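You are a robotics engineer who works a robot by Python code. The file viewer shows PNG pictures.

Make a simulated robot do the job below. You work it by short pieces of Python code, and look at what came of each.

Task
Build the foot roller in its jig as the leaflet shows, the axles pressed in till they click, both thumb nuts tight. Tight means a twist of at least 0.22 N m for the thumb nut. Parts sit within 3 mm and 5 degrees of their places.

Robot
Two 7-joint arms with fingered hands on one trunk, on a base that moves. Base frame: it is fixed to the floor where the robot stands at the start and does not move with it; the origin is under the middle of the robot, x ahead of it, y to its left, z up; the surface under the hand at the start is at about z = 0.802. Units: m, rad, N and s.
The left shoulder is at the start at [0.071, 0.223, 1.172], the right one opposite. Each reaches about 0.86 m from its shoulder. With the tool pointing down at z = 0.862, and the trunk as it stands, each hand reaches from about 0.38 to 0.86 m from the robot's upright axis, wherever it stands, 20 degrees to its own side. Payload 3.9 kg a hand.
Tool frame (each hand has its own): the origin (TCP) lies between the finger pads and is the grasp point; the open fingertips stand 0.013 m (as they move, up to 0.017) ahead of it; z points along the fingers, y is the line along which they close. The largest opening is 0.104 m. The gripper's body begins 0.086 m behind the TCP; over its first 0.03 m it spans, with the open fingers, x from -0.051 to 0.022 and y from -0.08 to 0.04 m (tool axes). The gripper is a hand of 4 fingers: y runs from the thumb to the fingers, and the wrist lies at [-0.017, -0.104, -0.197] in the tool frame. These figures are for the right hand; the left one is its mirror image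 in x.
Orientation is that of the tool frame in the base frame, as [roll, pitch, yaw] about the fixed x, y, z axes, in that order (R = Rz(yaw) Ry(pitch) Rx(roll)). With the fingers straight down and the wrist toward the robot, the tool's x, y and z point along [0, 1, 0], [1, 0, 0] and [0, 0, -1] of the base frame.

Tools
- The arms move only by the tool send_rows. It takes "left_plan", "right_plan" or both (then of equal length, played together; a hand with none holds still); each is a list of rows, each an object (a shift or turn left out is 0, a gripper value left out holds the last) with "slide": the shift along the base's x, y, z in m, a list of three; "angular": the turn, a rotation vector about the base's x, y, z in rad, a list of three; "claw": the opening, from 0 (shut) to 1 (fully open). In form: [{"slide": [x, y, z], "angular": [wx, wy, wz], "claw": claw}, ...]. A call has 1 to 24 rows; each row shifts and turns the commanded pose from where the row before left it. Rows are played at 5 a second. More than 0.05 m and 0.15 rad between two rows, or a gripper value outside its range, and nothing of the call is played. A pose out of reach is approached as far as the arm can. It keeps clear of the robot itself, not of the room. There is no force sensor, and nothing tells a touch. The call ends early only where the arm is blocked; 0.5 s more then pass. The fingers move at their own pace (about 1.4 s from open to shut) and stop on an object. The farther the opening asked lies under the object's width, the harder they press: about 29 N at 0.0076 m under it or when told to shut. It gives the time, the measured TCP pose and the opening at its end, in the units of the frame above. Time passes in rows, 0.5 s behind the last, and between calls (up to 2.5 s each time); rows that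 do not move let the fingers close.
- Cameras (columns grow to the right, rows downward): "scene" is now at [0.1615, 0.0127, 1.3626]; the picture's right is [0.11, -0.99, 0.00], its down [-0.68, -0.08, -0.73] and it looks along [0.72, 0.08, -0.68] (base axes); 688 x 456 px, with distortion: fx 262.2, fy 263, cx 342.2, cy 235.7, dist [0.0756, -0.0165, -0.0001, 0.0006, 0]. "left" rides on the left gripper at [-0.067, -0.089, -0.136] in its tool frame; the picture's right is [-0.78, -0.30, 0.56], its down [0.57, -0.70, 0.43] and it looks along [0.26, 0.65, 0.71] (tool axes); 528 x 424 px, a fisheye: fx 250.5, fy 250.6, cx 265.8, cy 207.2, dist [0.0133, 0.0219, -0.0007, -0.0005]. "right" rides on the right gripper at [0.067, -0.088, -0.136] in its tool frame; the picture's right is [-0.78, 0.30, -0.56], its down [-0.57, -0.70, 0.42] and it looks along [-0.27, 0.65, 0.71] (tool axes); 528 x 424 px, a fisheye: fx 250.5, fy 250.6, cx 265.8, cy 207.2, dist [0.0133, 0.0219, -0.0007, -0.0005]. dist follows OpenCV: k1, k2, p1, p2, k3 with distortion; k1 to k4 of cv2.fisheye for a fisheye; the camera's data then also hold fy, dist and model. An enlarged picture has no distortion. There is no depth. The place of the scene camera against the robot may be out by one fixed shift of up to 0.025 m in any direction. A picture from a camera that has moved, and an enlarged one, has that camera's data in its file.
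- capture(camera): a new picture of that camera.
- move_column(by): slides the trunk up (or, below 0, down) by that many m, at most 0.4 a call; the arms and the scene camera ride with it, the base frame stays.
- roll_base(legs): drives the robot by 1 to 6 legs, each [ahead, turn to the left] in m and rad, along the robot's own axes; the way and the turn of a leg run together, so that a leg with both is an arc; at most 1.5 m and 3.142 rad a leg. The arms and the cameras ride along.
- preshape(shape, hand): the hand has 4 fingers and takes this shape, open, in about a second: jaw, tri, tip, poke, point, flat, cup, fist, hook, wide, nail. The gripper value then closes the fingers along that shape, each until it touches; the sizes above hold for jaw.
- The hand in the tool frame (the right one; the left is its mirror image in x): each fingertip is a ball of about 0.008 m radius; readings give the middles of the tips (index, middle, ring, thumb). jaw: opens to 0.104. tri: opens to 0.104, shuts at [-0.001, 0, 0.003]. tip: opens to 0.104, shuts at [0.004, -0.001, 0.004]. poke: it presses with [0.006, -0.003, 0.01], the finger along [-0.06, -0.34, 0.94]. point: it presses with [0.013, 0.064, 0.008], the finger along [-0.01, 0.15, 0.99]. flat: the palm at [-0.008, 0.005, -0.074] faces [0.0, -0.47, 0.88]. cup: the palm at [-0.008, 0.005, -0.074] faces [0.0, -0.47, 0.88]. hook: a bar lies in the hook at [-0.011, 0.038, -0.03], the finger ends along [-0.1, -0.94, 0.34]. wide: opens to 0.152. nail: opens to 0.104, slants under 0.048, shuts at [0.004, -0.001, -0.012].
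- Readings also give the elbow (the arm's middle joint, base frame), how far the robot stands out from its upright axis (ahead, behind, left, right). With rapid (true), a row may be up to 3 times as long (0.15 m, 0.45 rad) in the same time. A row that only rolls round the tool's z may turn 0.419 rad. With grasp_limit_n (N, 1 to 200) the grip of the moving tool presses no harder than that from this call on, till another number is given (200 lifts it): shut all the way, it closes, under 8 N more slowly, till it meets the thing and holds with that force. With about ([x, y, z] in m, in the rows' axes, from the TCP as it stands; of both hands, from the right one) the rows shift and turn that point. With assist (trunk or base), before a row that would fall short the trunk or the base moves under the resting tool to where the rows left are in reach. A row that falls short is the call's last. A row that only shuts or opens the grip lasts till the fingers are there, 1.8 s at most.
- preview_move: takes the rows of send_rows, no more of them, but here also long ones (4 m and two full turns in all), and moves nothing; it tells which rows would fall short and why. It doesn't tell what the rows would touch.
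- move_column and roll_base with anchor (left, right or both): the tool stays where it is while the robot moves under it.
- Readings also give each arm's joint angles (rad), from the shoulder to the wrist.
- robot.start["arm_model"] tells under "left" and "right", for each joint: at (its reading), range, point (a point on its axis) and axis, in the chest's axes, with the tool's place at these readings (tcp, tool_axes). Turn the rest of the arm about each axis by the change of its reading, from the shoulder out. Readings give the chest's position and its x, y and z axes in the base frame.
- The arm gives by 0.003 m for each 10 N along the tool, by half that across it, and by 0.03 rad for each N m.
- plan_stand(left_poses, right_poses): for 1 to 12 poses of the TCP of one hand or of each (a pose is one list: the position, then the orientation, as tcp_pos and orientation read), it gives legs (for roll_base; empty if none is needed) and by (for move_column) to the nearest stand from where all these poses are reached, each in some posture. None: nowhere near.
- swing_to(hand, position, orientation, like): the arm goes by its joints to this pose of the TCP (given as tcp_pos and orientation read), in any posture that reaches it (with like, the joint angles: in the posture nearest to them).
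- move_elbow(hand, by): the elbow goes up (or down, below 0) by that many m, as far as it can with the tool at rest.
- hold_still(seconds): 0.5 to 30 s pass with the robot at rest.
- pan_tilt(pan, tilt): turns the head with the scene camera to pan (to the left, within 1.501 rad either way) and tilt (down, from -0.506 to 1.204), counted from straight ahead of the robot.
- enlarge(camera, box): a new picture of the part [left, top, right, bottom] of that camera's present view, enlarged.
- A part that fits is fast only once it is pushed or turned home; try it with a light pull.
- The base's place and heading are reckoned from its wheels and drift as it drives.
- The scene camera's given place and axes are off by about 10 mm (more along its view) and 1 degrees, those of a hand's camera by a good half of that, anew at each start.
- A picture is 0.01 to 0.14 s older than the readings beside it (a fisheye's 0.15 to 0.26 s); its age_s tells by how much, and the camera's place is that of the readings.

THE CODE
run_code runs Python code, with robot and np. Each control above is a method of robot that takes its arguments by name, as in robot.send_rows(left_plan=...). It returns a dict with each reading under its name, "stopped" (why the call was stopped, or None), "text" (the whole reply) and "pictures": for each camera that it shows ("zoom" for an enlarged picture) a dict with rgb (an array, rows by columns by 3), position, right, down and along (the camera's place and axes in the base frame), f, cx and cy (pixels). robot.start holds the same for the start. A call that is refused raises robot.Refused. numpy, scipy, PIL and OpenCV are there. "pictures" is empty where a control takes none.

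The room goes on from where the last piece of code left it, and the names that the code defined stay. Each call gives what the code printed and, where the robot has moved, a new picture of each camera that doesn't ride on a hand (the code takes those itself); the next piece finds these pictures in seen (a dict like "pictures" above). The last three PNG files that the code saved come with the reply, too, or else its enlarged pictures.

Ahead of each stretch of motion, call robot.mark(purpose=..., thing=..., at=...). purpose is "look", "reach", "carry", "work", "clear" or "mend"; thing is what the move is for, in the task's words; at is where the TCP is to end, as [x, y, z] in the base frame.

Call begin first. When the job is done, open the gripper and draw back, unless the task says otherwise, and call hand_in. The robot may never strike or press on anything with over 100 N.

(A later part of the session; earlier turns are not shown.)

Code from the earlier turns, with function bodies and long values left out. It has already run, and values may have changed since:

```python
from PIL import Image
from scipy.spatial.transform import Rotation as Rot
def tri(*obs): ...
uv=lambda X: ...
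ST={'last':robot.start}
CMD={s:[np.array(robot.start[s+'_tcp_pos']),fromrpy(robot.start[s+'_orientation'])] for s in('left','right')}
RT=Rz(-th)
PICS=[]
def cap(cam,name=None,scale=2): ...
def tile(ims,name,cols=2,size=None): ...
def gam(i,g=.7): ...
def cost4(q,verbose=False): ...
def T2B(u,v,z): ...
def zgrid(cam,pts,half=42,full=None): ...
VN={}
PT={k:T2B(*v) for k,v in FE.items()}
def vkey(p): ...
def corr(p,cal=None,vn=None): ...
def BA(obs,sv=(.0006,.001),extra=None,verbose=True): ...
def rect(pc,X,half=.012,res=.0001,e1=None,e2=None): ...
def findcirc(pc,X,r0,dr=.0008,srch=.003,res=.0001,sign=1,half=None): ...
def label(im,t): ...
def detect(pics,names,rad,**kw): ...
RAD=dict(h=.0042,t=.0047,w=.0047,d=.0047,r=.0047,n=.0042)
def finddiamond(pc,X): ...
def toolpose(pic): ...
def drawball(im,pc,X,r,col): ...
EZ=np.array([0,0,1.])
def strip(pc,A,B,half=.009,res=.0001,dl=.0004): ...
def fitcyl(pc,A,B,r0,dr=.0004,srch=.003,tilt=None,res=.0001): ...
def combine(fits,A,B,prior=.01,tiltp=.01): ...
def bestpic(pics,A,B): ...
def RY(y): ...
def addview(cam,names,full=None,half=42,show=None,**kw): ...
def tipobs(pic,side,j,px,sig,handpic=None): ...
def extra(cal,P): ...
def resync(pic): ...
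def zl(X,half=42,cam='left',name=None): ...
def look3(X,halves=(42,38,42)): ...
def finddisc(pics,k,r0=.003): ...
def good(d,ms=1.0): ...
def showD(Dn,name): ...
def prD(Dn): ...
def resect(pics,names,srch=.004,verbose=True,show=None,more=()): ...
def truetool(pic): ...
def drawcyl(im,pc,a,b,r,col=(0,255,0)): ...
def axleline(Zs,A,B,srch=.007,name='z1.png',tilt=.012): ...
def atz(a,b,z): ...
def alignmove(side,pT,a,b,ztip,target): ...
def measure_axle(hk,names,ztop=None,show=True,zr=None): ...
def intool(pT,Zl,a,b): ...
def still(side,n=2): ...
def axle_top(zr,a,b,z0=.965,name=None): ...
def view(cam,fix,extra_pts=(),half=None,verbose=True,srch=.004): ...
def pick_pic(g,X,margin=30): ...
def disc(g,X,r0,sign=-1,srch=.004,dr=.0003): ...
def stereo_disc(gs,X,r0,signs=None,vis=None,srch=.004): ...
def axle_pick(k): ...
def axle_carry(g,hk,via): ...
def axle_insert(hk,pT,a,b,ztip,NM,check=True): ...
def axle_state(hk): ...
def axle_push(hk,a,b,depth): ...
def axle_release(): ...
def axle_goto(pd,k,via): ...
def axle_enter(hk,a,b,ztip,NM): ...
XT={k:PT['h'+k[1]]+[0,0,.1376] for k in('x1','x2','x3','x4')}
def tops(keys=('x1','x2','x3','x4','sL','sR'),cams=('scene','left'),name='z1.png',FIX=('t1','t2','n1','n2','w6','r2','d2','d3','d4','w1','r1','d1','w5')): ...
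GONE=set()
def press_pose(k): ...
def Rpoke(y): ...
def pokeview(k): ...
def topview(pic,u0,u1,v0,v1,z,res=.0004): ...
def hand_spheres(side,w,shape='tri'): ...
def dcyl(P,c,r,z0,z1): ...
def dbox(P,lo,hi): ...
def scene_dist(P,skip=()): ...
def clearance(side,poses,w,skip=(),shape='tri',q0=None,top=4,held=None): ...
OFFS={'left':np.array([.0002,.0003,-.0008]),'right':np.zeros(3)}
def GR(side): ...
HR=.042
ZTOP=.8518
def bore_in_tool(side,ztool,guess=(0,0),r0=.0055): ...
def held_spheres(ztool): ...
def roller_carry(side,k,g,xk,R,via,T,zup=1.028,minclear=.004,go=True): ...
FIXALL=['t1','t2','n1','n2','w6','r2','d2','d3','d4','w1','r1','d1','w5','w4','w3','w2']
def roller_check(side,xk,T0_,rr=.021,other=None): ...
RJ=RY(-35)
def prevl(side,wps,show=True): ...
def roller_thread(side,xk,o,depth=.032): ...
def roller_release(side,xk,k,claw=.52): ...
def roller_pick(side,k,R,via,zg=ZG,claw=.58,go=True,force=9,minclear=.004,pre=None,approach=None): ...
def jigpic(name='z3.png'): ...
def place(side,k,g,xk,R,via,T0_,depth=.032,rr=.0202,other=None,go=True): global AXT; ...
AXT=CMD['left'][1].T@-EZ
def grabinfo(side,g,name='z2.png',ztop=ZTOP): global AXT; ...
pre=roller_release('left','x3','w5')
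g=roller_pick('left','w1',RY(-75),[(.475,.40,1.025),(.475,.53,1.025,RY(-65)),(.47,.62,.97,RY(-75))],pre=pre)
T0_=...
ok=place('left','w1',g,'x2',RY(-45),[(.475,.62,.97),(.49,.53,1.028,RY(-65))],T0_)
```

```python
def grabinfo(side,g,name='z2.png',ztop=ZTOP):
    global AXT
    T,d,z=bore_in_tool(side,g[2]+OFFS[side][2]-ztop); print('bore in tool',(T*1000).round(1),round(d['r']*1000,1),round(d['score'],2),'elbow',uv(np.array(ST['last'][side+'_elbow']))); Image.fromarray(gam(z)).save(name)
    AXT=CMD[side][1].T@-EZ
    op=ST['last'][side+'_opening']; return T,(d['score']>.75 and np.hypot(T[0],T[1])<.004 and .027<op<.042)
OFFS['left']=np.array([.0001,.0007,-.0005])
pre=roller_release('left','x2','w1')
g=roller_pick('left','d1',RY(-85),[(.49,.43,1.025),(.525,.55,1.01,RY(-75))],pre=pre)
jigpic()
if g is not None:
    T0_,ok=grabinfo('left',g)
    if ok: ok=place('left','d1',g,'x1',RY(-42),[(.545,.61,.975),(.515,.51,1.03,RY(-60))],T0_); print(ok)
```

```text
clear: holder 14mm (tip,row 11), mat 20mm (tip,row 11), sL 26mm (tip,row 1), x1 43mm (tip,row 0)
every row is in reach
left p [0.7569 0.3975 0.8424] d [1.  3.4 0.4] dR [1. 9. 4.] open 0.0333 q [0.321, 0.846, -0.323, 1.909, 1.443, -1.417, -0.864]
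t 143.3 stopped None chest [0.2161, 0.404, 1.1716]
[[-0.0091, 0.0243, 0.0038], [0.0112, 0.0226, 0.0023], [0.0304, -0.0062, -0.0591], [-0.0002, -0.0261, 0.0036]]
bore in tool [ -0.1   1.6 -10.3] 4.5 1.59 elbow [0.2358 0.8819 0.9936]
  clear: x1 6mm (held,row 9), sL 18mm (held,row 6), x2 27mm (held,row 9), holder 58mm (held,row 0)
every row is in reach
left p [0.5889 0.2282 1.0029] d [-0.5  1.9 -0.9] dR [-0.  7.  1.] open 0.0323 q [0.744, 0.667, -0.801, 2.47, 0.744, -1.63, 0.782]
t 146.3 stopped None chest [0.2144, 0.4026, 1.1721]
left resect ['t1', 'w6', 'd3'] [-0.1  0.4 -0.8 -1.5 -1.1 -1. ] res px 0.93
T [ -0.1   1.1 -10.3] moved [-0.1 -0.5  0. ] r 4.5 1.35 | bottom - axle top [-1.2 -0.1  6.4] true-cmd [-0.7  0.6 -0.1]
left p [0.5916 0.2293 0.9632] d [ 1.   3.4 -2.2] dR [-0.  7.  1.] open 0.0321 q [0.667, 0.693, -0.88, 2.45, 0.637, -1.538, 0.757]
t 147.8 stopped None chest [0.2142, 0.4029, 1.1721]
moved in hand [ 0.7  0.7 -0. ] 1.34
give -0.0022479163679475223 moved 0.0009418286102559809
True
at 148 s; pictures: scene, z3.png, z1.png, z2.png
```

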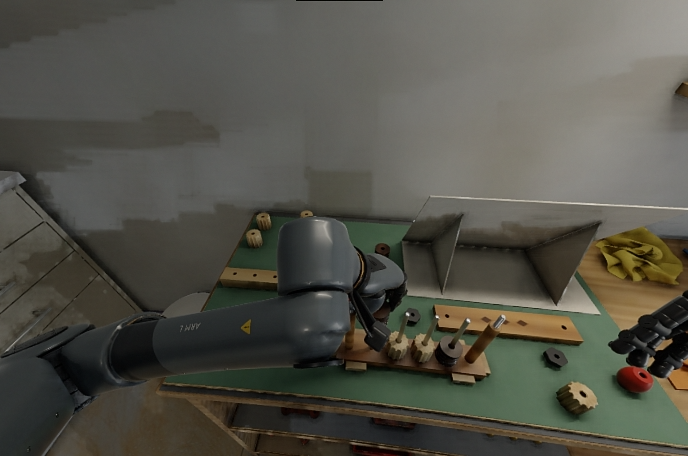

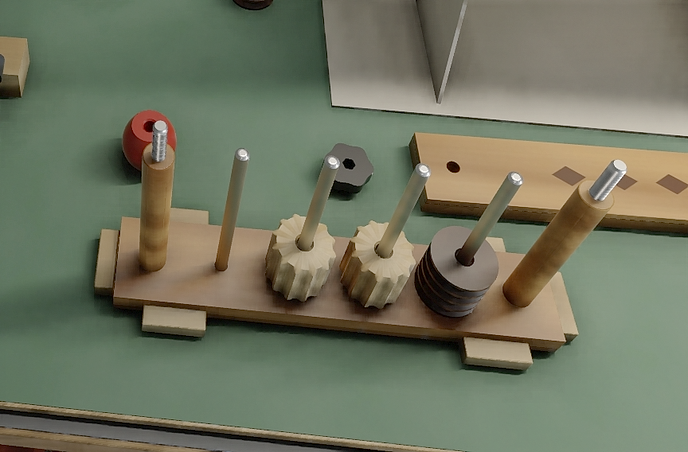

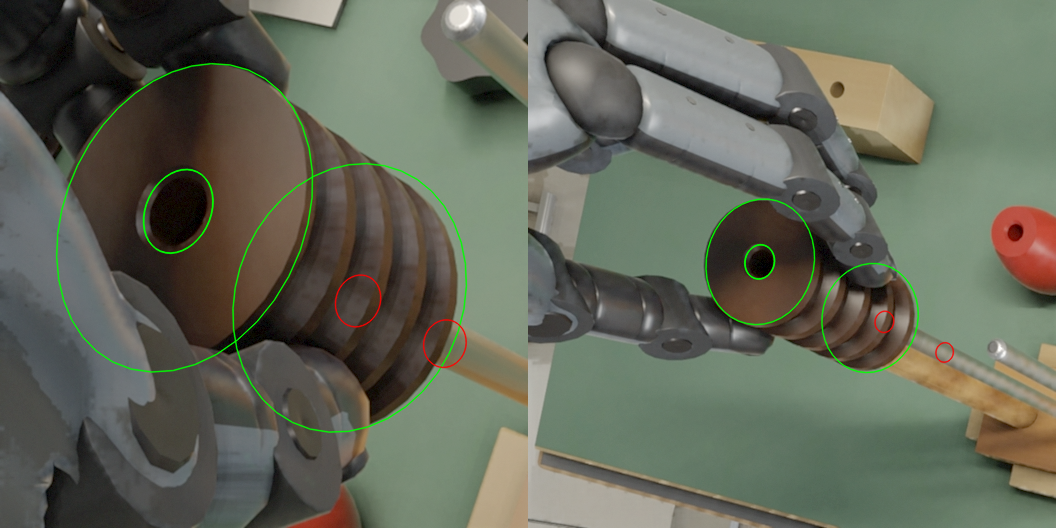

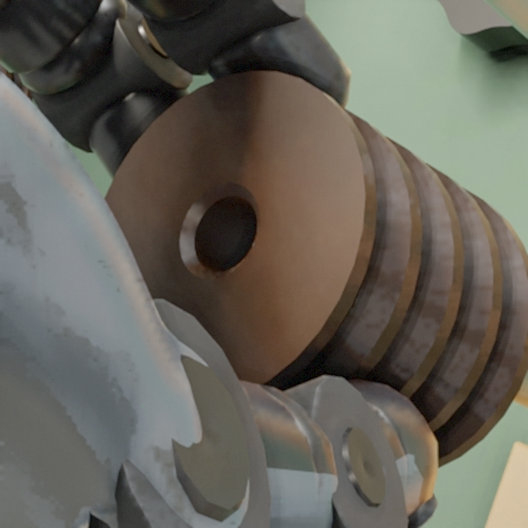

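```python
RAD['k']=.0046
for i,v_ in enumerate((.6197,.6698,.7200,.7702)): PT[f'k{i+1}']=T2B(.6075,v_,.8385)
keys={k for k in VN}; cand=[p for p in PICS[-700:] if 'model' not in p and vkey(p) in keys]
Dk=[d for d in detect(cand,['k1','k2','k3','k4'],RAD,srch=.002) if d['score']>1.25 and .0041<d['r']<.005]
for k in('k1','k2','k3','k4'):
    ds=[d for d in Dk if d['k']==k]
    X,e=tri(*[(corr(d['pic']),d['px']) for d in ds]); ds=[d for d,e_ in zip(ds,e) if e_<.0012]; X,e=tri(*[(corr(d['pic']),d['px']) for d in ds]); PT[k]=X
    print(k,uv(X),len(ds),max(e),np.mean([d['r'] for d in ds]).round(4),{d['pic']['cam'] for d in ds})
def view(cam,fix,extra_pts=(),half=None,verbose=True,srch=.004,pins=()):
    half=half or (38 if cam=='scene' else 42)
    for k in pins:
        if k in XT: PT[k]=XT[k]
    g=zgrid(cam,[PT[k] for k in list(fix)+list(pins)]+list(extra_pts),half=half)
    for p in PICS[-len(g)-1:]: p.setdefault('stand',1)
    ob=resect(g,fix,verbose=verbose and not pins,srch=srch)
    if pins:
        more=[]
        for k in pins:
            d=disc(g,PT[k],.0022 if k[0]=='x' else .003,-1,srch=.0015)
            if d and d['score']>1.2 and (.0019<d['r']<.0024 if k[0]=='x' else .0028<d['r']<.0032): more.append((d['pic'],k,d['px'],1.))
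        ob=resect(g,fix,verbose=verbose,srch=.002,more=more)
    return g,ob
FIXALL+=['k1','k2','k3','k4']
def roller_check(side,xk,T0_,rr=.021,other=None):
    T,d,z=bore_in_tool(side,T0_[2],T0_[:2]); fx=[k for k in FIXALL if k not in GONE]
    gl,_=view(side,fx,pins=[k for k in('x1','x2','x3','x4','sR','sL') if k!=xk]); pT,RT_=truetool(gl[0]); top=pT+RT_@T; ax=RT_@AXT
    bot=top+ax*HR; off=(bot-XT[xk])@RT.T
    print('T',(T*1000).round(1),'moved',((T-T0_)*1000).round(1),'r',round(d['r']*1000,1),round(d['score'],2),'| bottom - axle top',(off*1000).round(1),'true-cmd',((pT-CMD[side][0])*1000).round(1))
    ims=[]; oc=other or('right' if side=='left' else 'left'); go_,_=view(oc,fx,verbose=False)
    for zz in(zl(top+ax*.02,46,side),zl(top+ax*.03,42 if oc!='scene' else 38,oc)):
        im=gam(zz,.6).copy(); pc=corr(zz); drawcyl(im,pc,top,bot,rr); drawcyl(im,pc,top,top+ax*1e-5,.0055); drawcyl(im,pc,XT[xk],XT[xk]-[0,0,.03],.004,(255,0,0)); ims.append(im)
    tile(ims,'z1.png'); return pT,top,bot,T
pre=roller_release('left','x1','d1')
g=roller_pick('left','r1',RY(-85),[(.50,.455,1.025,RY(-55)),(.545,.485,.99,RY(-82))],pre=pre,zg=.835)
jigpic()
if g is not None: T0_,ok=grabinfo('left',g); print(ok)
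```

```text
Traceback (most recent call last):
  File "code84", line 8, in <module>
    X,e=tri(*[(corr(d['pic']),d['px']) for d in ds]); ds=[d for d,e_ in zip(ds,e) if e_<.0012]; X,e=tri(*[(corr(d['pic']),d['px']) for d in ds]); PT[k]=X
        ~~~^^^^^^^^^^^^^^^^^^^^^^^^^^^^^^^^^^^^^^^^^
  File "code3", line 37, in tri
    X=np.linalg.solve(A,b)
numpy.linalg.LinAlgError: Singular matrix
at 148 s; pictures: none, as the robot has not moved
```

```python
print(len(cand))
Dk=detect(cand,['k1','k2','k3','k4'],RAD,srch=.003); Dk.sort(key=lambda d:d['k']); print(len(Dk))
showD(Dk[:60],'z1.png')
```

```text
525
109
at 148 s; pictures: z1.png
```

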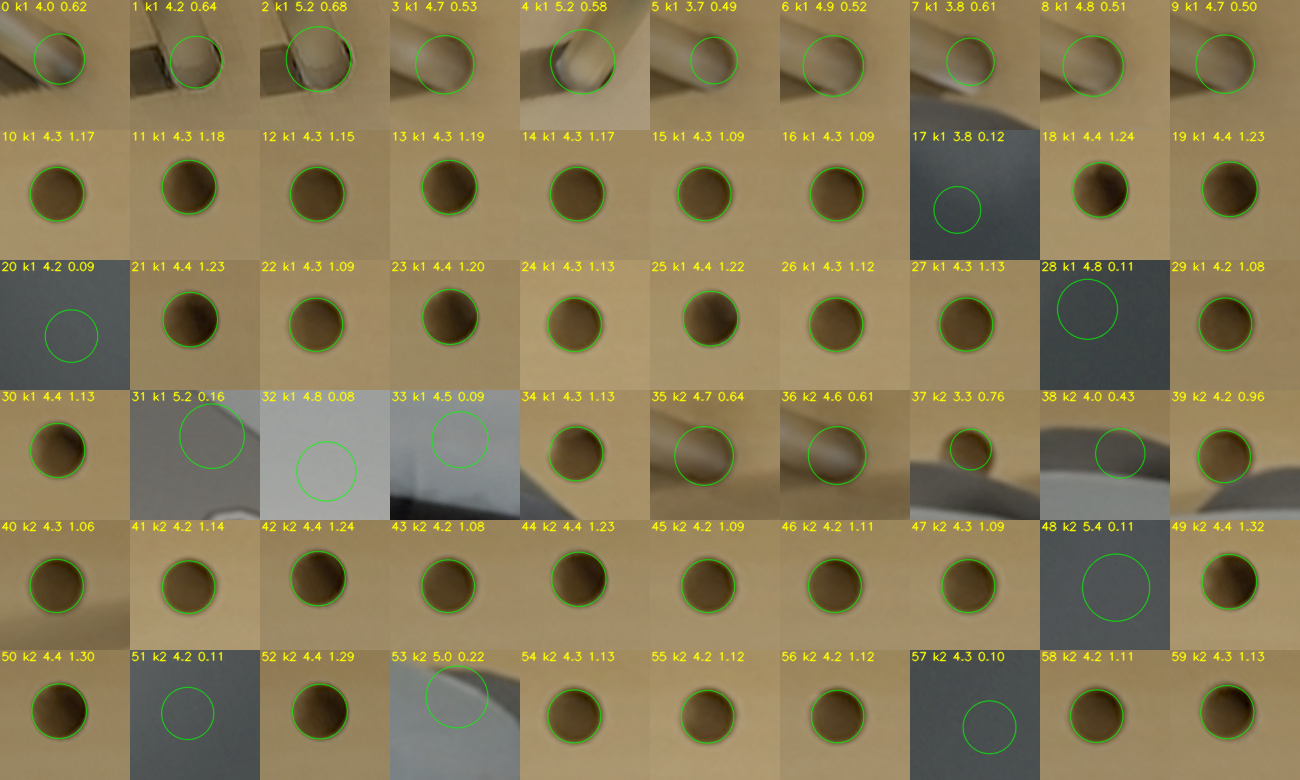

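```python
Dk=[d for d in Dk if d['score']>1.05 and .0041<d['r']<.0047]
for k in('k1','k2','k3','k4'):
    ds=[d for d in Dk if d['k']==k]
    X,e=tri(*[(corr(d['pic']),d['px']) for d in ds]); ds=[d for d,e_ in zip(ds,e) if e_<.0012]; X,e=tri(*[(corr(d['pic']),d['px']) for d in ds]); PT[k]=X
    print(k,uv(X),len(ds),max(e),{d['pic']['cam'] for d in ds})
def view(cam,fix,extra_pts=(),half=None,verbose=True,srch=.004,pins=()):
    half=half or (38 if cam=='scene' else 42)
    for k in pins:
        if k in XT: PT[k]=XT[k]
    g=zgrid(cam,[PT[k] for k in list(fix)+list(pins)]+list(extra_pts),half=half)
    for p in PICS[-len(g)-1:]: p.setdefault('stand',1)
    ob=resect(g,fix,verbose=verbose and not pins,srch=srch)
    if pins:
        more=[]
        for k in pins:
            d=disc(g,PT[k],.0022 if k[0]=='x' else .003,-1,srch=.0015)
            if d and d['score']>1.2 and (.0019<d['r']<.0024 if k[0]=='x' else .0028<d['r']<.0032): more.append((d['pic'],k,d['px'],1.))
        ob=resect(g,fix,verbose=verbose,srch=.002,more=more)
    return g,ob
FIXALL+=['k1','k2','k3','k4']
def roller_check(side,xk,T0_,rr=.021,other=None):
    T,d,z=bore_in_tool(side,T0_[2],T0_[:2]); fx=[k for k in FIXALL if k not in GONE]
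    gl,_=view(side,fx,pins=[k for k in('x1','x2','x3','x4','sR','sL') if k!=xk]); pT,RT_=truetool(gl[0]); top=pT+RT_@T; ax=RT_@AXT
    bot=top+ax*HR; off=(bot-XT[xk])@RT.T
    print('T',(T*1000).round(1),'moved',((T-T0_)*1000).round(1),'r',round(d['r']*1000,1),round(d['score'],2),'| bottom - axle top',(off*1000).round(1),'true-cmd',((pT-CMD[side][0])*1000).round(1))
    ims=[]; oc=other or('right' if side=='left' else 'left'); go_,_=view(oc,fx,verbose=False)
    for zz in(zl(top+ax*.02,46,side),zl(top+ax*.03,42 if oc!='scene' else 38,oc)):
        im=gam(zz,.6).copy(); pc=corr(zz); drawcyl(im,pc,top,bot,rr); drawcyl(im,pc,top,top+ax*1e-5,.0055); drawcyl(im,pc,XT[xk],XT[xk]-[0,0,.03],.004,(255,0,0)); ims.append(im)
    tile(ims,'z1.png'); return pT,top,bot,T
assert all(abs(uv(PT[k])[2]-.839)<.003 for k in('k1','k2','k3','k4'))
pre=roller_release('left','x1','d1')
g=roller_pick('left','r1',RY(-85),[(.50,.455,1.025,RY(-55)),(.545,.485,.99,RY(-82))],pre=pre,zg=.835)
jigpic()
if g is not None: T0_,ok=grabinfo('left',g); print(ok)
```

```text
k1 [0.607  0.6195 0.8399] 19 0.0003 {'right', 'left'}
k2 [0.6067 0.6695 0.8398] 16 0.0003 {'right', 'left'}
k3 [0.6065 0.7194 0.8398] 19 0.0005 {'scene', 'right', 'left'}
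k4 [0.6059 0.7692 0.8406] 2 0.0004 {'scene', 'left'}
  clear: mat 14mm (tip,row 9), sL 20mm (tip,row 0), rail 34mm (tip,row 9), x1 46mm (finger,row 9)
every row is in reach
left p [0.69   0.2477 0.8359] d [1.9 3.8 0.4] dR [-0.  5. -0.] open 0.0319 q [0.564, 0.691, -0.719, 1.929, 1.236, -1.229, -0.524]
t 154.3 stopped None chest [0.2144, 0.403, 1.1721]
[[-0.0094, 0.0228, 0.0035], [0.0106, 0.0222, 0.0038], [0.0292, -0.0071, -0.0581], [-0.0004, -0.0257, 0.0029]]
bore in tool [ -0.4  -0.4 -16.8] 4.5 1.33 elbow [0.2975 0.8315 0.9941]
True
at 154 s; pictures: scene, z3.png, z2.png
```

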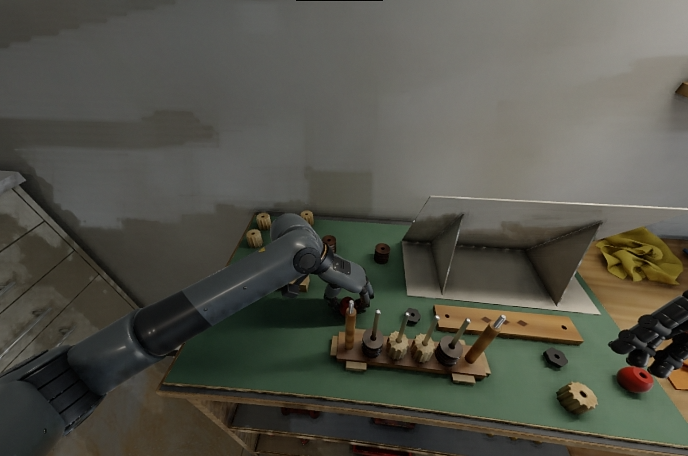

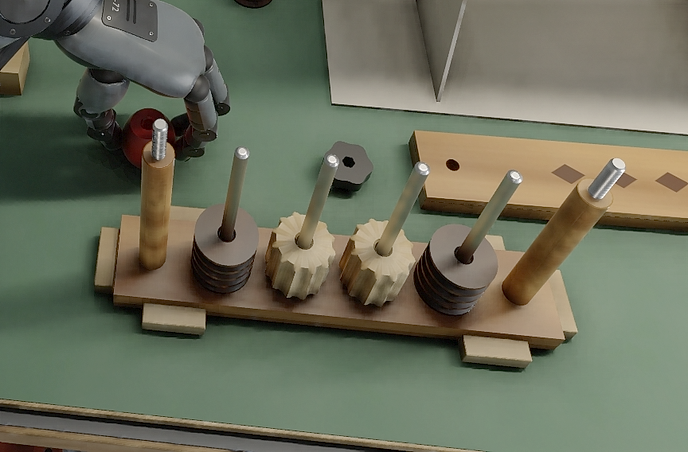

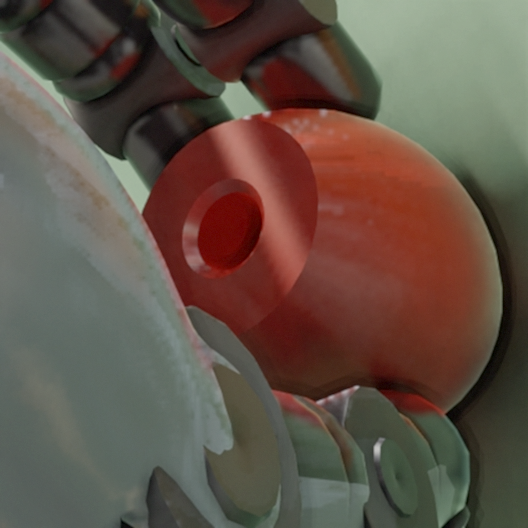

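```python
ok=place('left','r1',g,'x2',RY(-45),[(.55,.475,.97),(.515,.43,1.025,RY(-58))],T0_,depth=.028,rr=.012); print(ok)
```

```text
clear: x2 6mm (held,row 8), x3 26mm (held,row 8), x1 27mm (held,row 8), sL 43mm (tip,row 4)
every row is in reach
left p [0.5738 0.1819 0.998 ] d [0.9 1.8 0.7] dR [-7.  4. -1.] open 0.0313 q [0.841, 0.562, -0.902, 2.363, 0.712, -1.592, 0.796]
t 157.0 stopped None chest [0.2157, 0.4029, 1.1706]
left resect ['t1', 'n2', 'w6', 'r2', 'n1', 'd3', 'k1', 'k2'] [ 1.2 -0.4  0.8  0.5 -0.  -1.7] res px 0.44
T [ -0.4  -0.2 -16.8] moved [0.  0.2 0. ] r 4.6 1.13 | bottom - axle top [-0.2  0.6  6. ] true-cmd [ 0.1  1.6 -0.5]
left p [0.573  0.182  0.9636] d [0.1 2.5 0.3] dR [-5.  5.  4.] open 0.0309 q [0.784, 0.578, -0.974, 2.346, 0.623, -1.525, 0.792]
t 158.8 stopped None chest [0.2151, 0.405, 1.1719]
moved in hand [-0.1 -0.8 -0. ] 1.11
give 0.00029132412877475033 moved 0.0007593225099168996
True
at 159 s; pictures: scene, z1.png, z2.png
```

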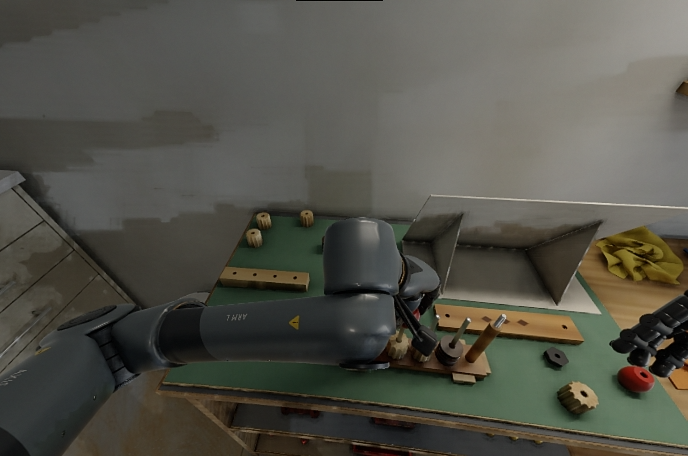

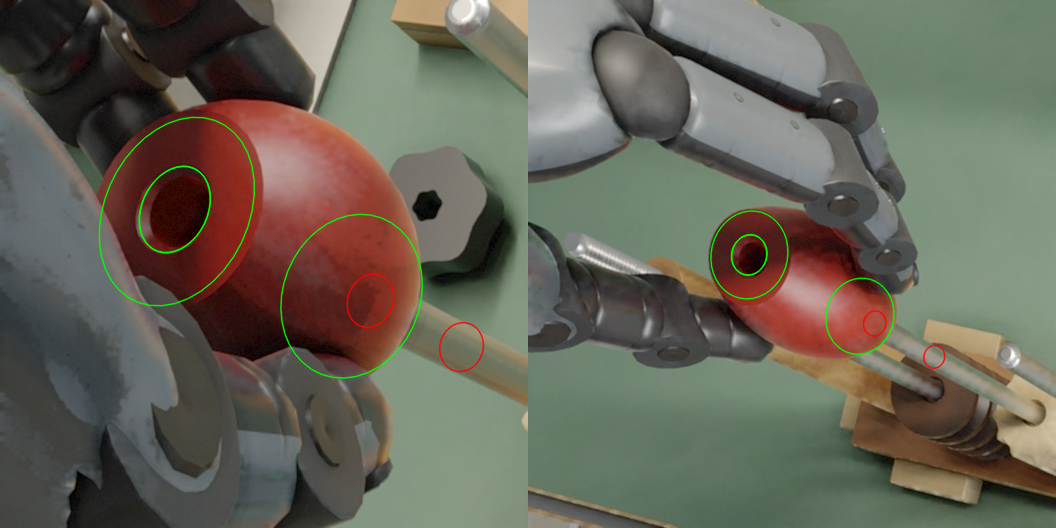

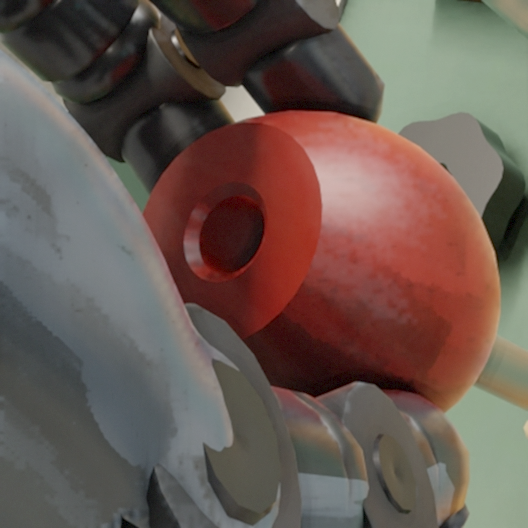

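```python
OFFS['left']=np.array([0,.001,-.0005])
pre=roller_release('left','x2','r1')
g=roller_pick('left','w2',RY(-50),[(.50,.43,1.025),(.66,.68,.97,RY(-50))],pre=pre,claw=.55)
jigpic()
if g is not None:
    T0_,ok=grabinfo('left',g)
    if ok: ok=place('left','w2',g,'x1',RY(-42),[(.66,.67,.97),(.52,.50,1.03,RY(-45))],T0_); print(ok)
```

```text
clear: w3 17mm (finger,row 14), mat 20mm (tip,row 14), sL 29mm (tip,row 1), x1 41mm (tip,row 0)
every row is in reach
left p [0.9741 0.4378 0.8416] d [ 0.5  3.1 -0.4] dR [-1.  5.  2.] open 0.034 q [0.747, 0.768, -0.41, 1.114, 1.356, -1.197, -0.761]
t 166.1 stopped None chest [0.2155, 0.4049, 1.1719]
[[-0.0092, 0.0248, 0.0047], [0.0119, 0.0227, 0.0041], [0.029, -0.0075, -0.0565], [0.0005, -0.0259, 0.0029]]
bore in tool [ -0.3   0.5 -10.3] 4.5 1.35 elbow [0.3342 0.8408 1.0461]
  clear: x1 6mm (held,row 12), sL 20mm (held,row 10), x2 27mm (held,row 12), x3 68mm (tip,row 12)
every row is in reach
left p [0.5905 0.2274 1.0036] d [ 0.3  2.3 -0.2] dR [-5.  5. -6.] open 0.0317 q [0.77, 0.703, -0.813, 2.475, 0.766, -1.595, 0.799]
t 169.7 stopped None chest [0.2155, 0.4052, 1.1721]
left resect ['t1', 'w6', 'd3', 'w4', 'k1', 'k2', 'k3', 'x3'] [ 1.  -0.2  0.4  0.8 -2.7 -0.6] res px 1.07
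T [ -0.3   1.3 -10.3] moved [-0.   0.8  0. ] r 4.5 1.3 | bottom - axle top [-0.1 -0.7  6.3] true-cmd [-0.7  1.4 -0.2]
left p [0.591  0.2278 0.9651] d [ 0.4  2.1 -0.4] dR [-4.  4.  4.] open 0.0316 q [0.695, 0.724, -0.899, 2.456, 0.649, -1.513, 0.787]
t 171.2 stopped None chest [0.2155, 0.4055, 1.1721]
moved in hand [ 0.1  0.  -0. ] 1.36
give -0.00043118499984240444 moved 6.1476842905228e-05
True
at 171 s; pictures: scene, z3.png, z1.png, z2.png
```

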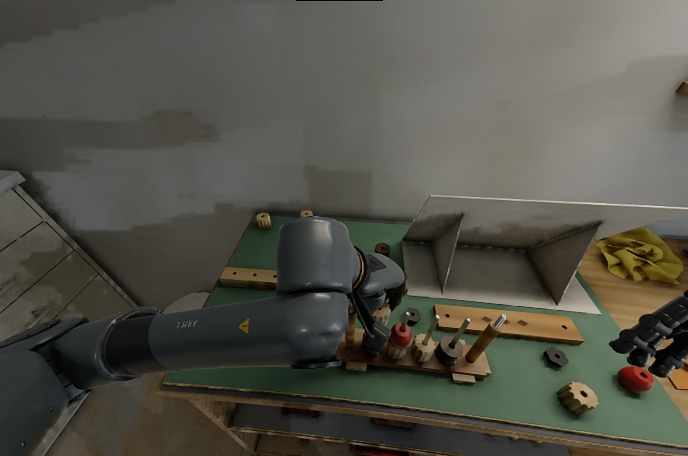

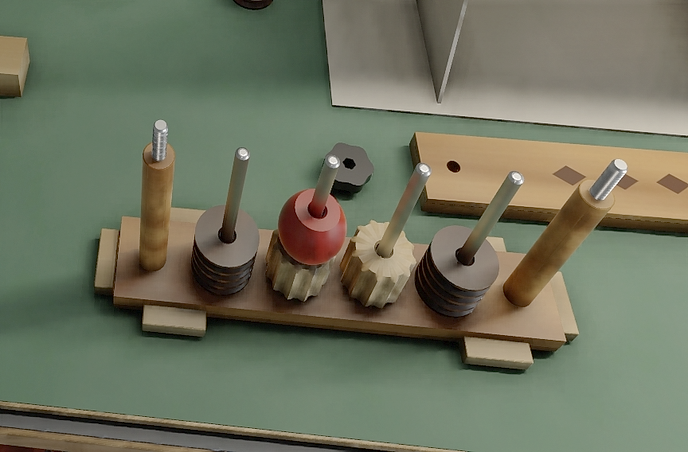

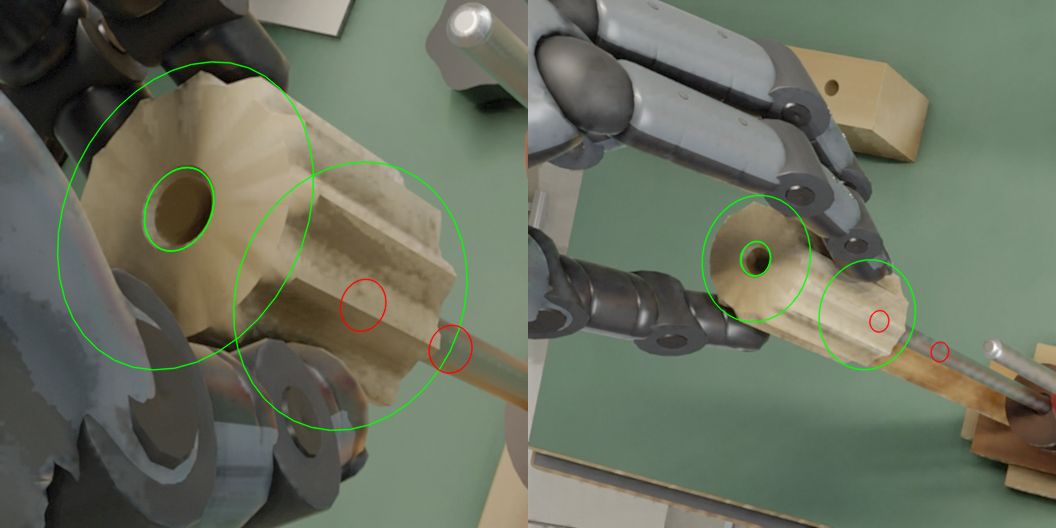

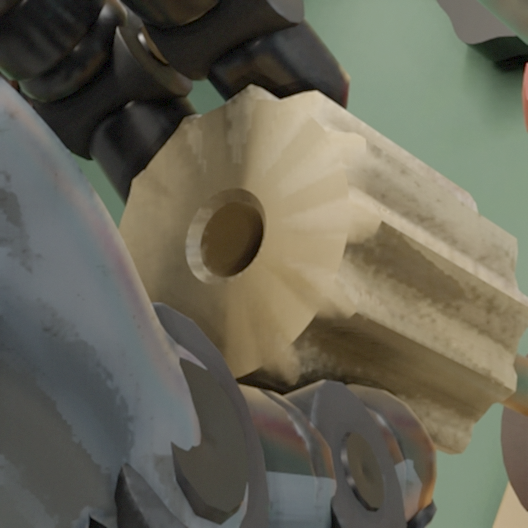

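```python
pre=roller_release('left','x1','w2')
gL=roller_pick('left','w3',RY(-5),[(.51,.47,1.025),(.72,.70,.96,RY(-10))],pre=pre,claw=.55)
jigpic()
if gL is not None: T0L,ok=grabinfo('left',gL); AXL=AXT.copy(); print(ok)
# right hand: book-keeping from its resected camera
gr,_=view('right',[k for k in FIXALL if k not in GONE],pins=('x2','x3','x4','sR'))
pT,RTr=truetool(gr[0]); print('right true-cmd',((pT-CMD['right'][0])*1000).round(1),(Rot.from_matrix(RTr@CMD['right'][1].T).as_rotvec()*1000).round(1))
CMD['right']=[pT,RTr]
for y in(-30,-50):
    for y2 in(10,-10):
        g_=PT['r2'].copy(); g_[2]=.835; h_=XT['x3']+[0,0,.03]; g2=PT['w6'].copy(); g2[2]=.84; h2=XT['x4']+[0,0,.04]
        print(y,y2,end=' '); prevl('right',[(g_+[0,0,.08],RY(y)),(g_,None),(g_+[0,0,.1],None),(h_+[0,0,.03],RY(y2)),(h_-[0,0,.04],None),(h_+[0,0,.03],None),(g2+[0,0,.1],RY(y)),(g2,None),(g2+[0,0,.1],None),(h2+[0,0,.03],RY(y2)),(h2-[0,0,.04],None)])
```

```text
clear: mat 20mm (tip,row 14), sL 21mm (tip,row 0), wall 23mm (finger,row 11), x1 60mm (tip,row 0)
every row is in reach
left p [1.0443 0.406  0.8413] d [ 1.   3.3 -0.7] dR [-3.  1.  1.] open 0.0324 q [0.864, 0.654, -0.616, 0.981, 0.824, -0.929, 0.237]
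t 178.5 stopped None chest [0.2156, 0.4056, 1.1721]
[[-0.0083, 0.0237, 0.0042], [0.0109, 0.0244, 0.0047], [0.0298, -0.007, -0.0558], [-0.0007, -0.0256, 0.004]]
bore in tool [  1.9   1.2 -10.3] 4.6 1.19 elbow [0.3607 0.8041 1.0478]
True
right resect ['t1', 'n1', 't2', 'd3', 'k1', 'k2', 'k3', 'd4', 'sR'] [ 0.4 -1.2 -0.5 -0.7 -1.  -1. ] res px 1.33
right true-cmd [ 0.2 -1.   0.5] [ 1.3  2.3 -1.5]
-30 10 every row is in reach
-30 -10 every row is in reach
-50 10 every row is in reach
-50 -10 every row is in reach
at 178 s; pictures: scene, z3.png, z2.png
```

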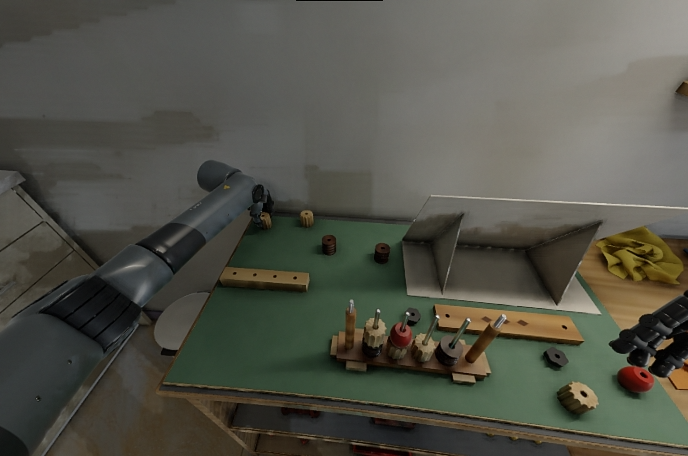

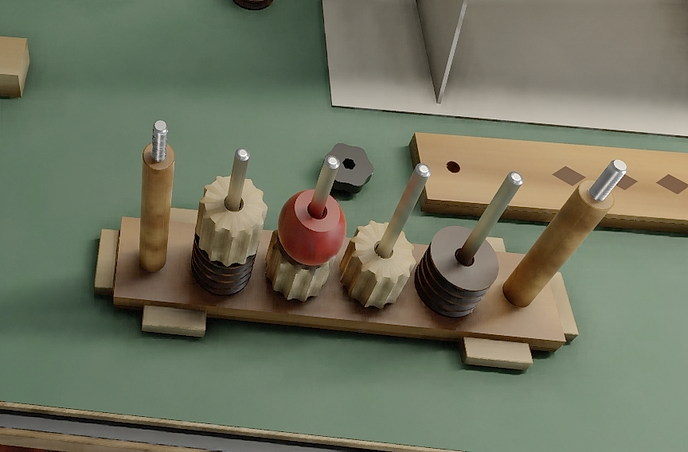

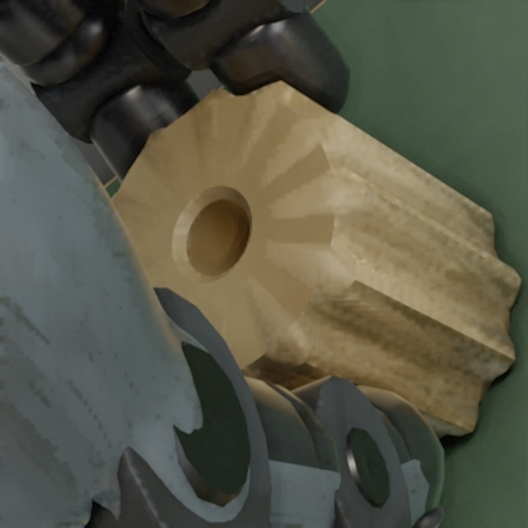

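```python
g_=PT['r2'].copy(); g_[2]=.835
robot.mark(purpose='reach',thing='red roller',at=g_.tolist())
r=robot.preshape(shape='tri',hand='right'); ST['last']=r; print(r['right_fingertips'])
g=roller_pick('right','r2',RY(-35),[(.44,.02,.98,RY(-35))],zg=.835)
if g is not None:
    T0_,ok=grabinfo('right',g); print(ok); cap('right','r.png')
```

```text
[[0.0118, 0.058, 0.0026], [-0.0122, 0.0598, 0.0038], [-0.0298, -0.0072, -0.052], [-0.0004, -0.0604, 0.0013]]
  clear: mat 13mm (tip,row 12), w6 53mm (thumb,row 12), top 55mm (tip,row 12), n2 76mm (thumb,row 12)
every row is in reach
right p [ 0.4162 -0.203   0.8336] d [-1.   2.3 -1.4] dR [2. 4. 0.] open 0.0322 q [0.59, 1.997, -1.189, 2.014, -2.244, 0.597, -1.703]
t 184.5 stopped None chest [0.2156, 0.4055, 1.1725]
[[0.0089, 0.0225, 0.0037], [-0.0111, 0.0234, 0.0043], [-0.0299, -0.0072, -0.0585], [-0.0002, -0.0264, 0.0029]]
bore in tool [ -2.3   2.2 -16.8] 4.6 1.59 elbow [ 0.1332 -0.039   1.2727]
True
at 184 s; pictures: scene, z2.png, r.png
```

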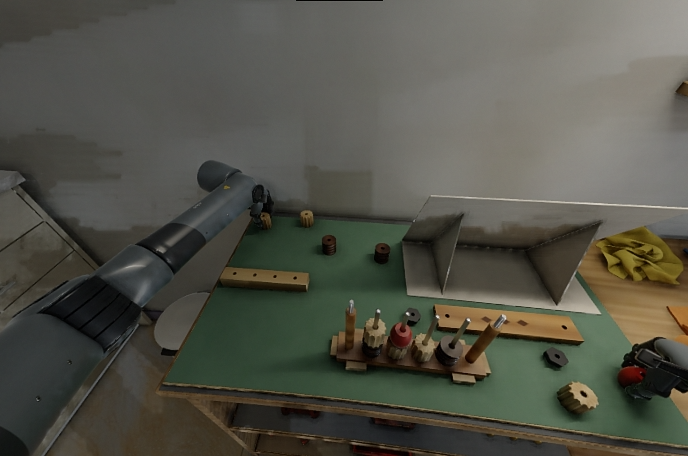

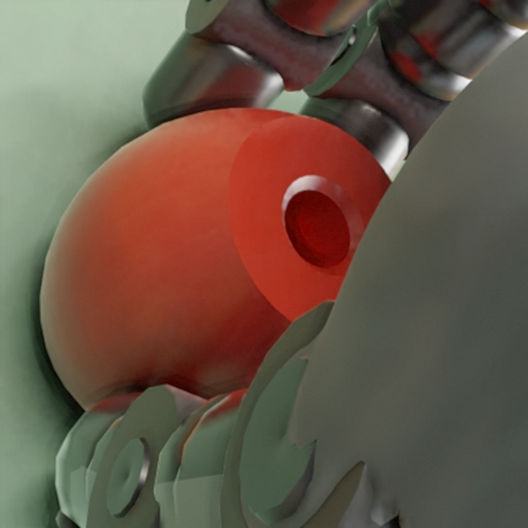

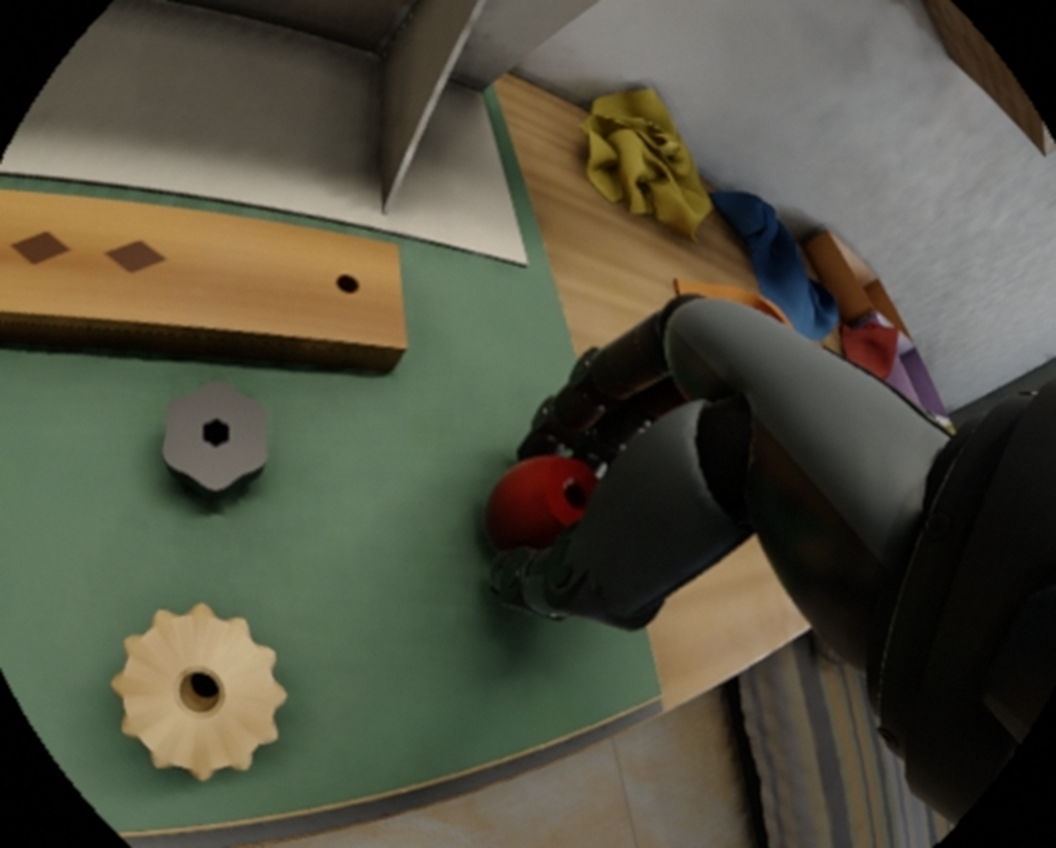

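```python
gr,ob=view('right',['t2','n2','w6'],[PT['g3'],PT['g2']])
more=[]
for k in('g2','g3'):
    p_=pick_pic(gr,PT[k]); d=finddiamond(corr(p_),PT[k]) if p_ is not None else None
    if d: more.append((p_,k,d[0],.6))
ob=resect(gr,['t2','n2','w6'],more=more)
pT,RTr=truetool(gr[0]); print('true-cmd',((pT-CMD['right'][0])*1000).round(1),(Rot.from_matrix(RTr@CMD['right'][1].T).as_rotvec()*1000).round(1))
T0_,d,z=bore_in_tool('right',pT[2]-ZTOP); print(T0_*1000,d['score'],'vs map',((pT+RTr@T0_-PT['r2'])@RT.T*1000).round(1))
OFFS['right']=(pT-CMD['right'][0])*.7
AXT=RTr.T@-EZ
hv=roller_carry('right','r2',g,'x3',RY(5),[(.475,.04,.97),(.50,.22,1.03,RY(-5))],T0_)
if hv is not None: o=roller_check('right','x3',T0_,rr=.0125,other='scene')
```

```text
right resect ['t2', 'n2', 'w6'] [-0.4 -1.5 -0.   2.  -0.5 -0.3] res px 0.17
right resect ['t2', 'n2', 'w6', 'g3'] [-0.2 -1.5 -0.   1.9 -1.4  0.1] res px 0.46
true-cmd [-0.5  1.  -0.8] [3.8 2.8 1.5]
[ -1.3344   0.8526 -17.5744] 1.5777857948741738 vs map [-0.3 -0.1  0.2]
  clear: x3 6mm (held,row 11), sR 23mm (held,row 7), x2 26mm (held,row 11), x4 27mm (held,row 11)
every row is in reach
right p [0.5536 0.1413 0.9948] d [-1.2  4.  -1.8] dR [ 2. -1. -0.] open 0.0299 q [1.073, 1.417, -0.845, 2.426, -2.011, 1.377, -1.929]
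t 187.8 stopped None chest [0.2162, 0.4046, 1.1713]
right resect ['n1', 't2', 'n2', 'w6', 'd3', 'w4', 'd4', 'k2', 'k1', 'k3', 'x2'] [ 1.2 -0.3  0.8 -0.8 -1.1 -1.6] res px 0.84
T [ -1.4   1.3 -17.6] moved [-0.   0.4 -0. ] r 4.6 1.39 | bottom - axle top [-0.2  0.3  5.8] true-cmd [-1.   1.2 -0.7]
at 188 s; pictures: scene, z1.png
```

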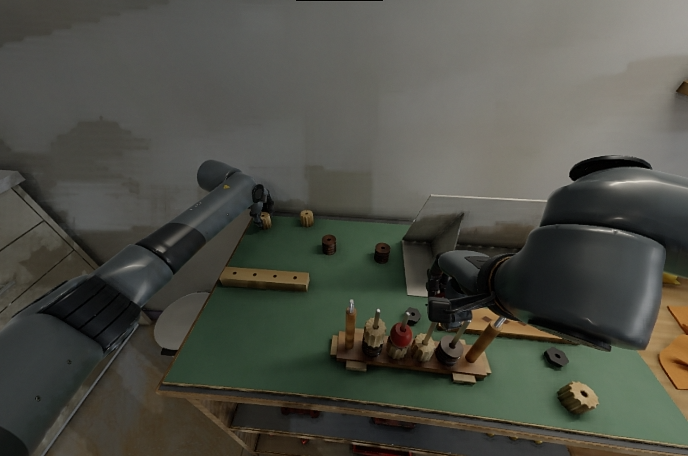

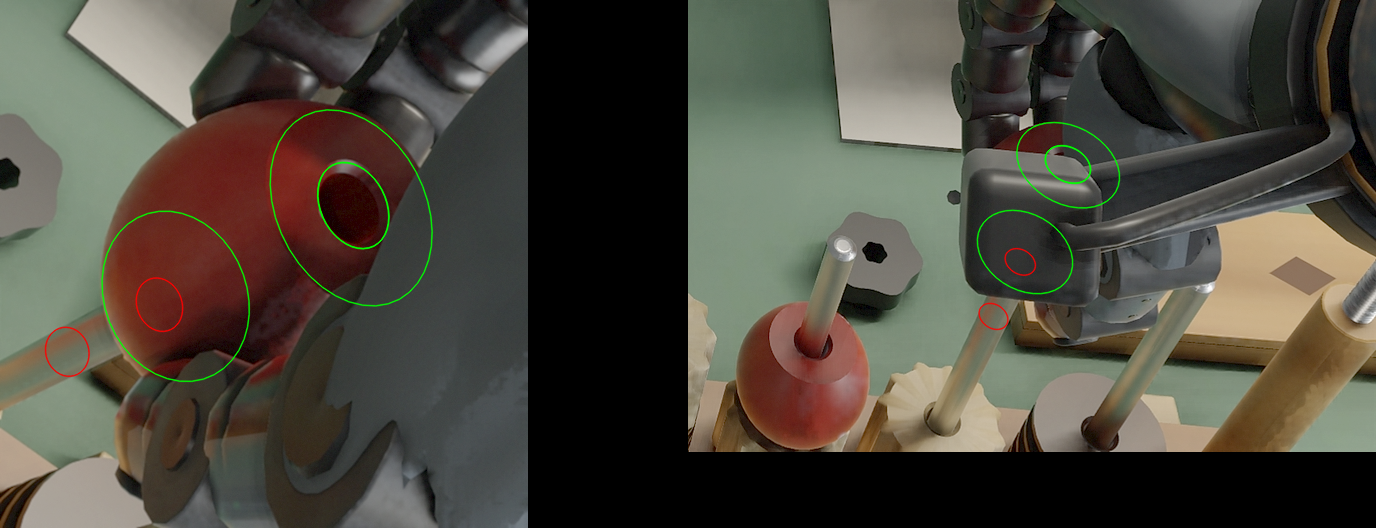

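```python
dz,mv=roller_thread('right','x3',o,.027); print(dz,mv)
if dz<.002 and mv<.002:
    OFFS['right']=np.array([-.0007,.0011,-.0008])
    pre=roller_release('right','x3','r2')
    g=roller_pick('right','w6',RY(-25),[(.455,.29,1.025),(.435,.17,1.015,RY(-15))],pre=pre)
    jigpic()
    if g is not None: T0_,ok=grabinfo('right',g); print(ok)
```

```text
right p [0.5554 0.1388 0.9635] d [ 0.6  1.8 -0.3] dR [ 2.  1. -0.] open 0.0306 q [1.016, 1.389, -0.902, 2.428, -2.121, 1.34, -1.901]
t 189.4 stopped None chest [0.2162, 0.4045, 1.1713]
moved in hand [-0.2 -0.7 -0. ] 1.4
-0.00025061486742550265 0.0006861127150385838
  clear: n2 7mm (tip,row 9), mat 21mm (tip,row 9), sR 29mm (tip,row 1), x4 51mm (tip,row 0)
every row is in reach
right p [ 0.42   -0.0787  0.8423] d [-0.1  3.   0. ] dR [ 2. -1.  5.] open 0.0321 q [0.503, 2.032, -1.044, 2.388, -2.471, 0.757, -1.485]
t 196.1 stopped None chest [0.2167, 0.4043, 1.1734]
[[0.0083, 0.0228, 0.0041], [-0.0108, 0.0224, 0.0042], [-0.0293, -0.0066, -0.0593], [-0.0003, -0.0249, 0.0029]]
bore in tool [ -1.8   0.6 -10.3] 4.5 1.29 elbow [ 0.1278 -0.0386  1.2862]
True
at 196 s; pictures: scene, z3.png, z2.png
```

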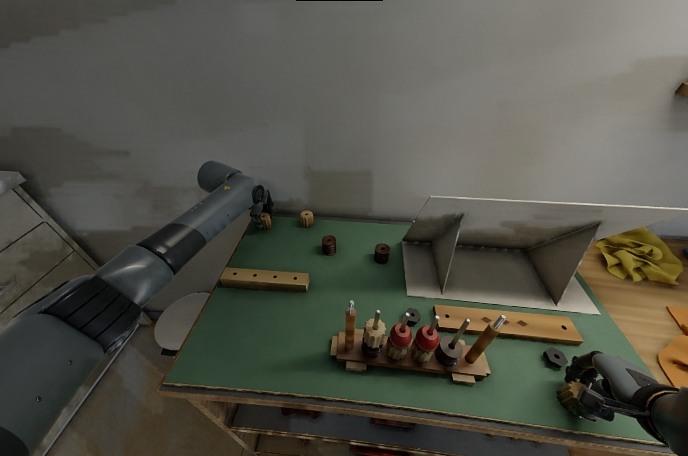

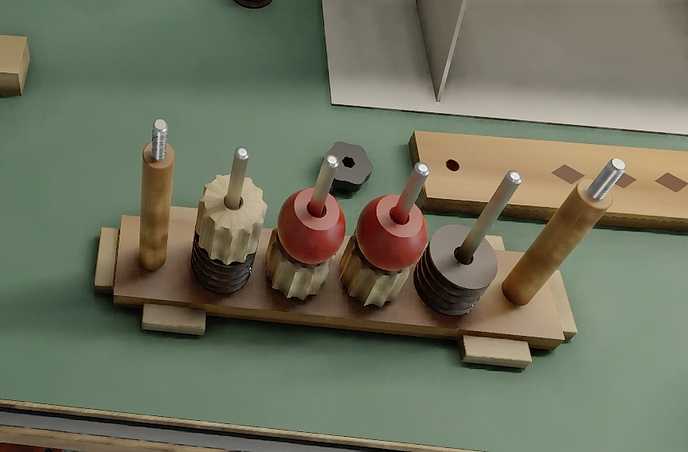

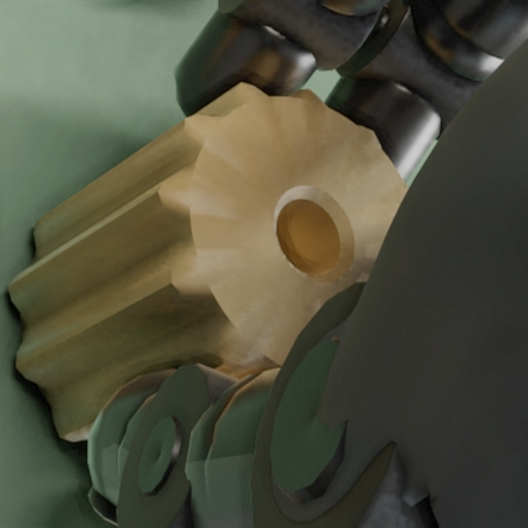

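```python
GONE.add('w3')
ok=place('right','w6',g,'x4',RY(5),[(.425,.11,.97),(.45,.19,1.035,RY(-5))],T0_,depth=.028,other='scene'); print(ok)
```

```text
clear: x4 6mm (held,row 8), sR 14mm (held,row 5), x3 25mm (held,row 8), x2 71mm (held,row 8)
every row is in reach
right p [0.5365 0.095  1.0038] d [-1.4  2.1 -0.3] dR [-1. -2. -1.] open 0.032 q [0.805, 1.637, -0.59, 2.438, -1.901, 1.225, -2.087]
t 198.9 stopped None chest [0.216, 0.4048, 1.1715]
right resect ['n1', 't2', 'n2', 'd3', 'd4', 'k1', 'k2', 'k3', 'k4', 'x3'] [ 1.4  0.8  0.9 -1.6 -1.6 -0.9] res px 1.23
T [ -2.    0.5 -10.3] moved [-0.2 -0.1 -0. ] r 4.4 1.25 | bottom - axle top [-1.  -0.9  5.6] true-cmd [-1.7  0.8 -1.2]
right p [0.5385 0.095  0.9706] d [-0.6  1.7  0.1] dR [-1. -3. -1.] open 0.0326 q [0.756, 1.588, -0.651, 2.443, -2.026, 1.204, -2.051]
t 200.6 stopped None chest [0.2159, 0.4047, 1.1715]
moved in hand [-0.  -0.1 -0. ] 1.28
give 0.00013175115609187493 moved 0.00011021594448312543
True
at 201 s; pictures: scene, z1.png, z2.png
```

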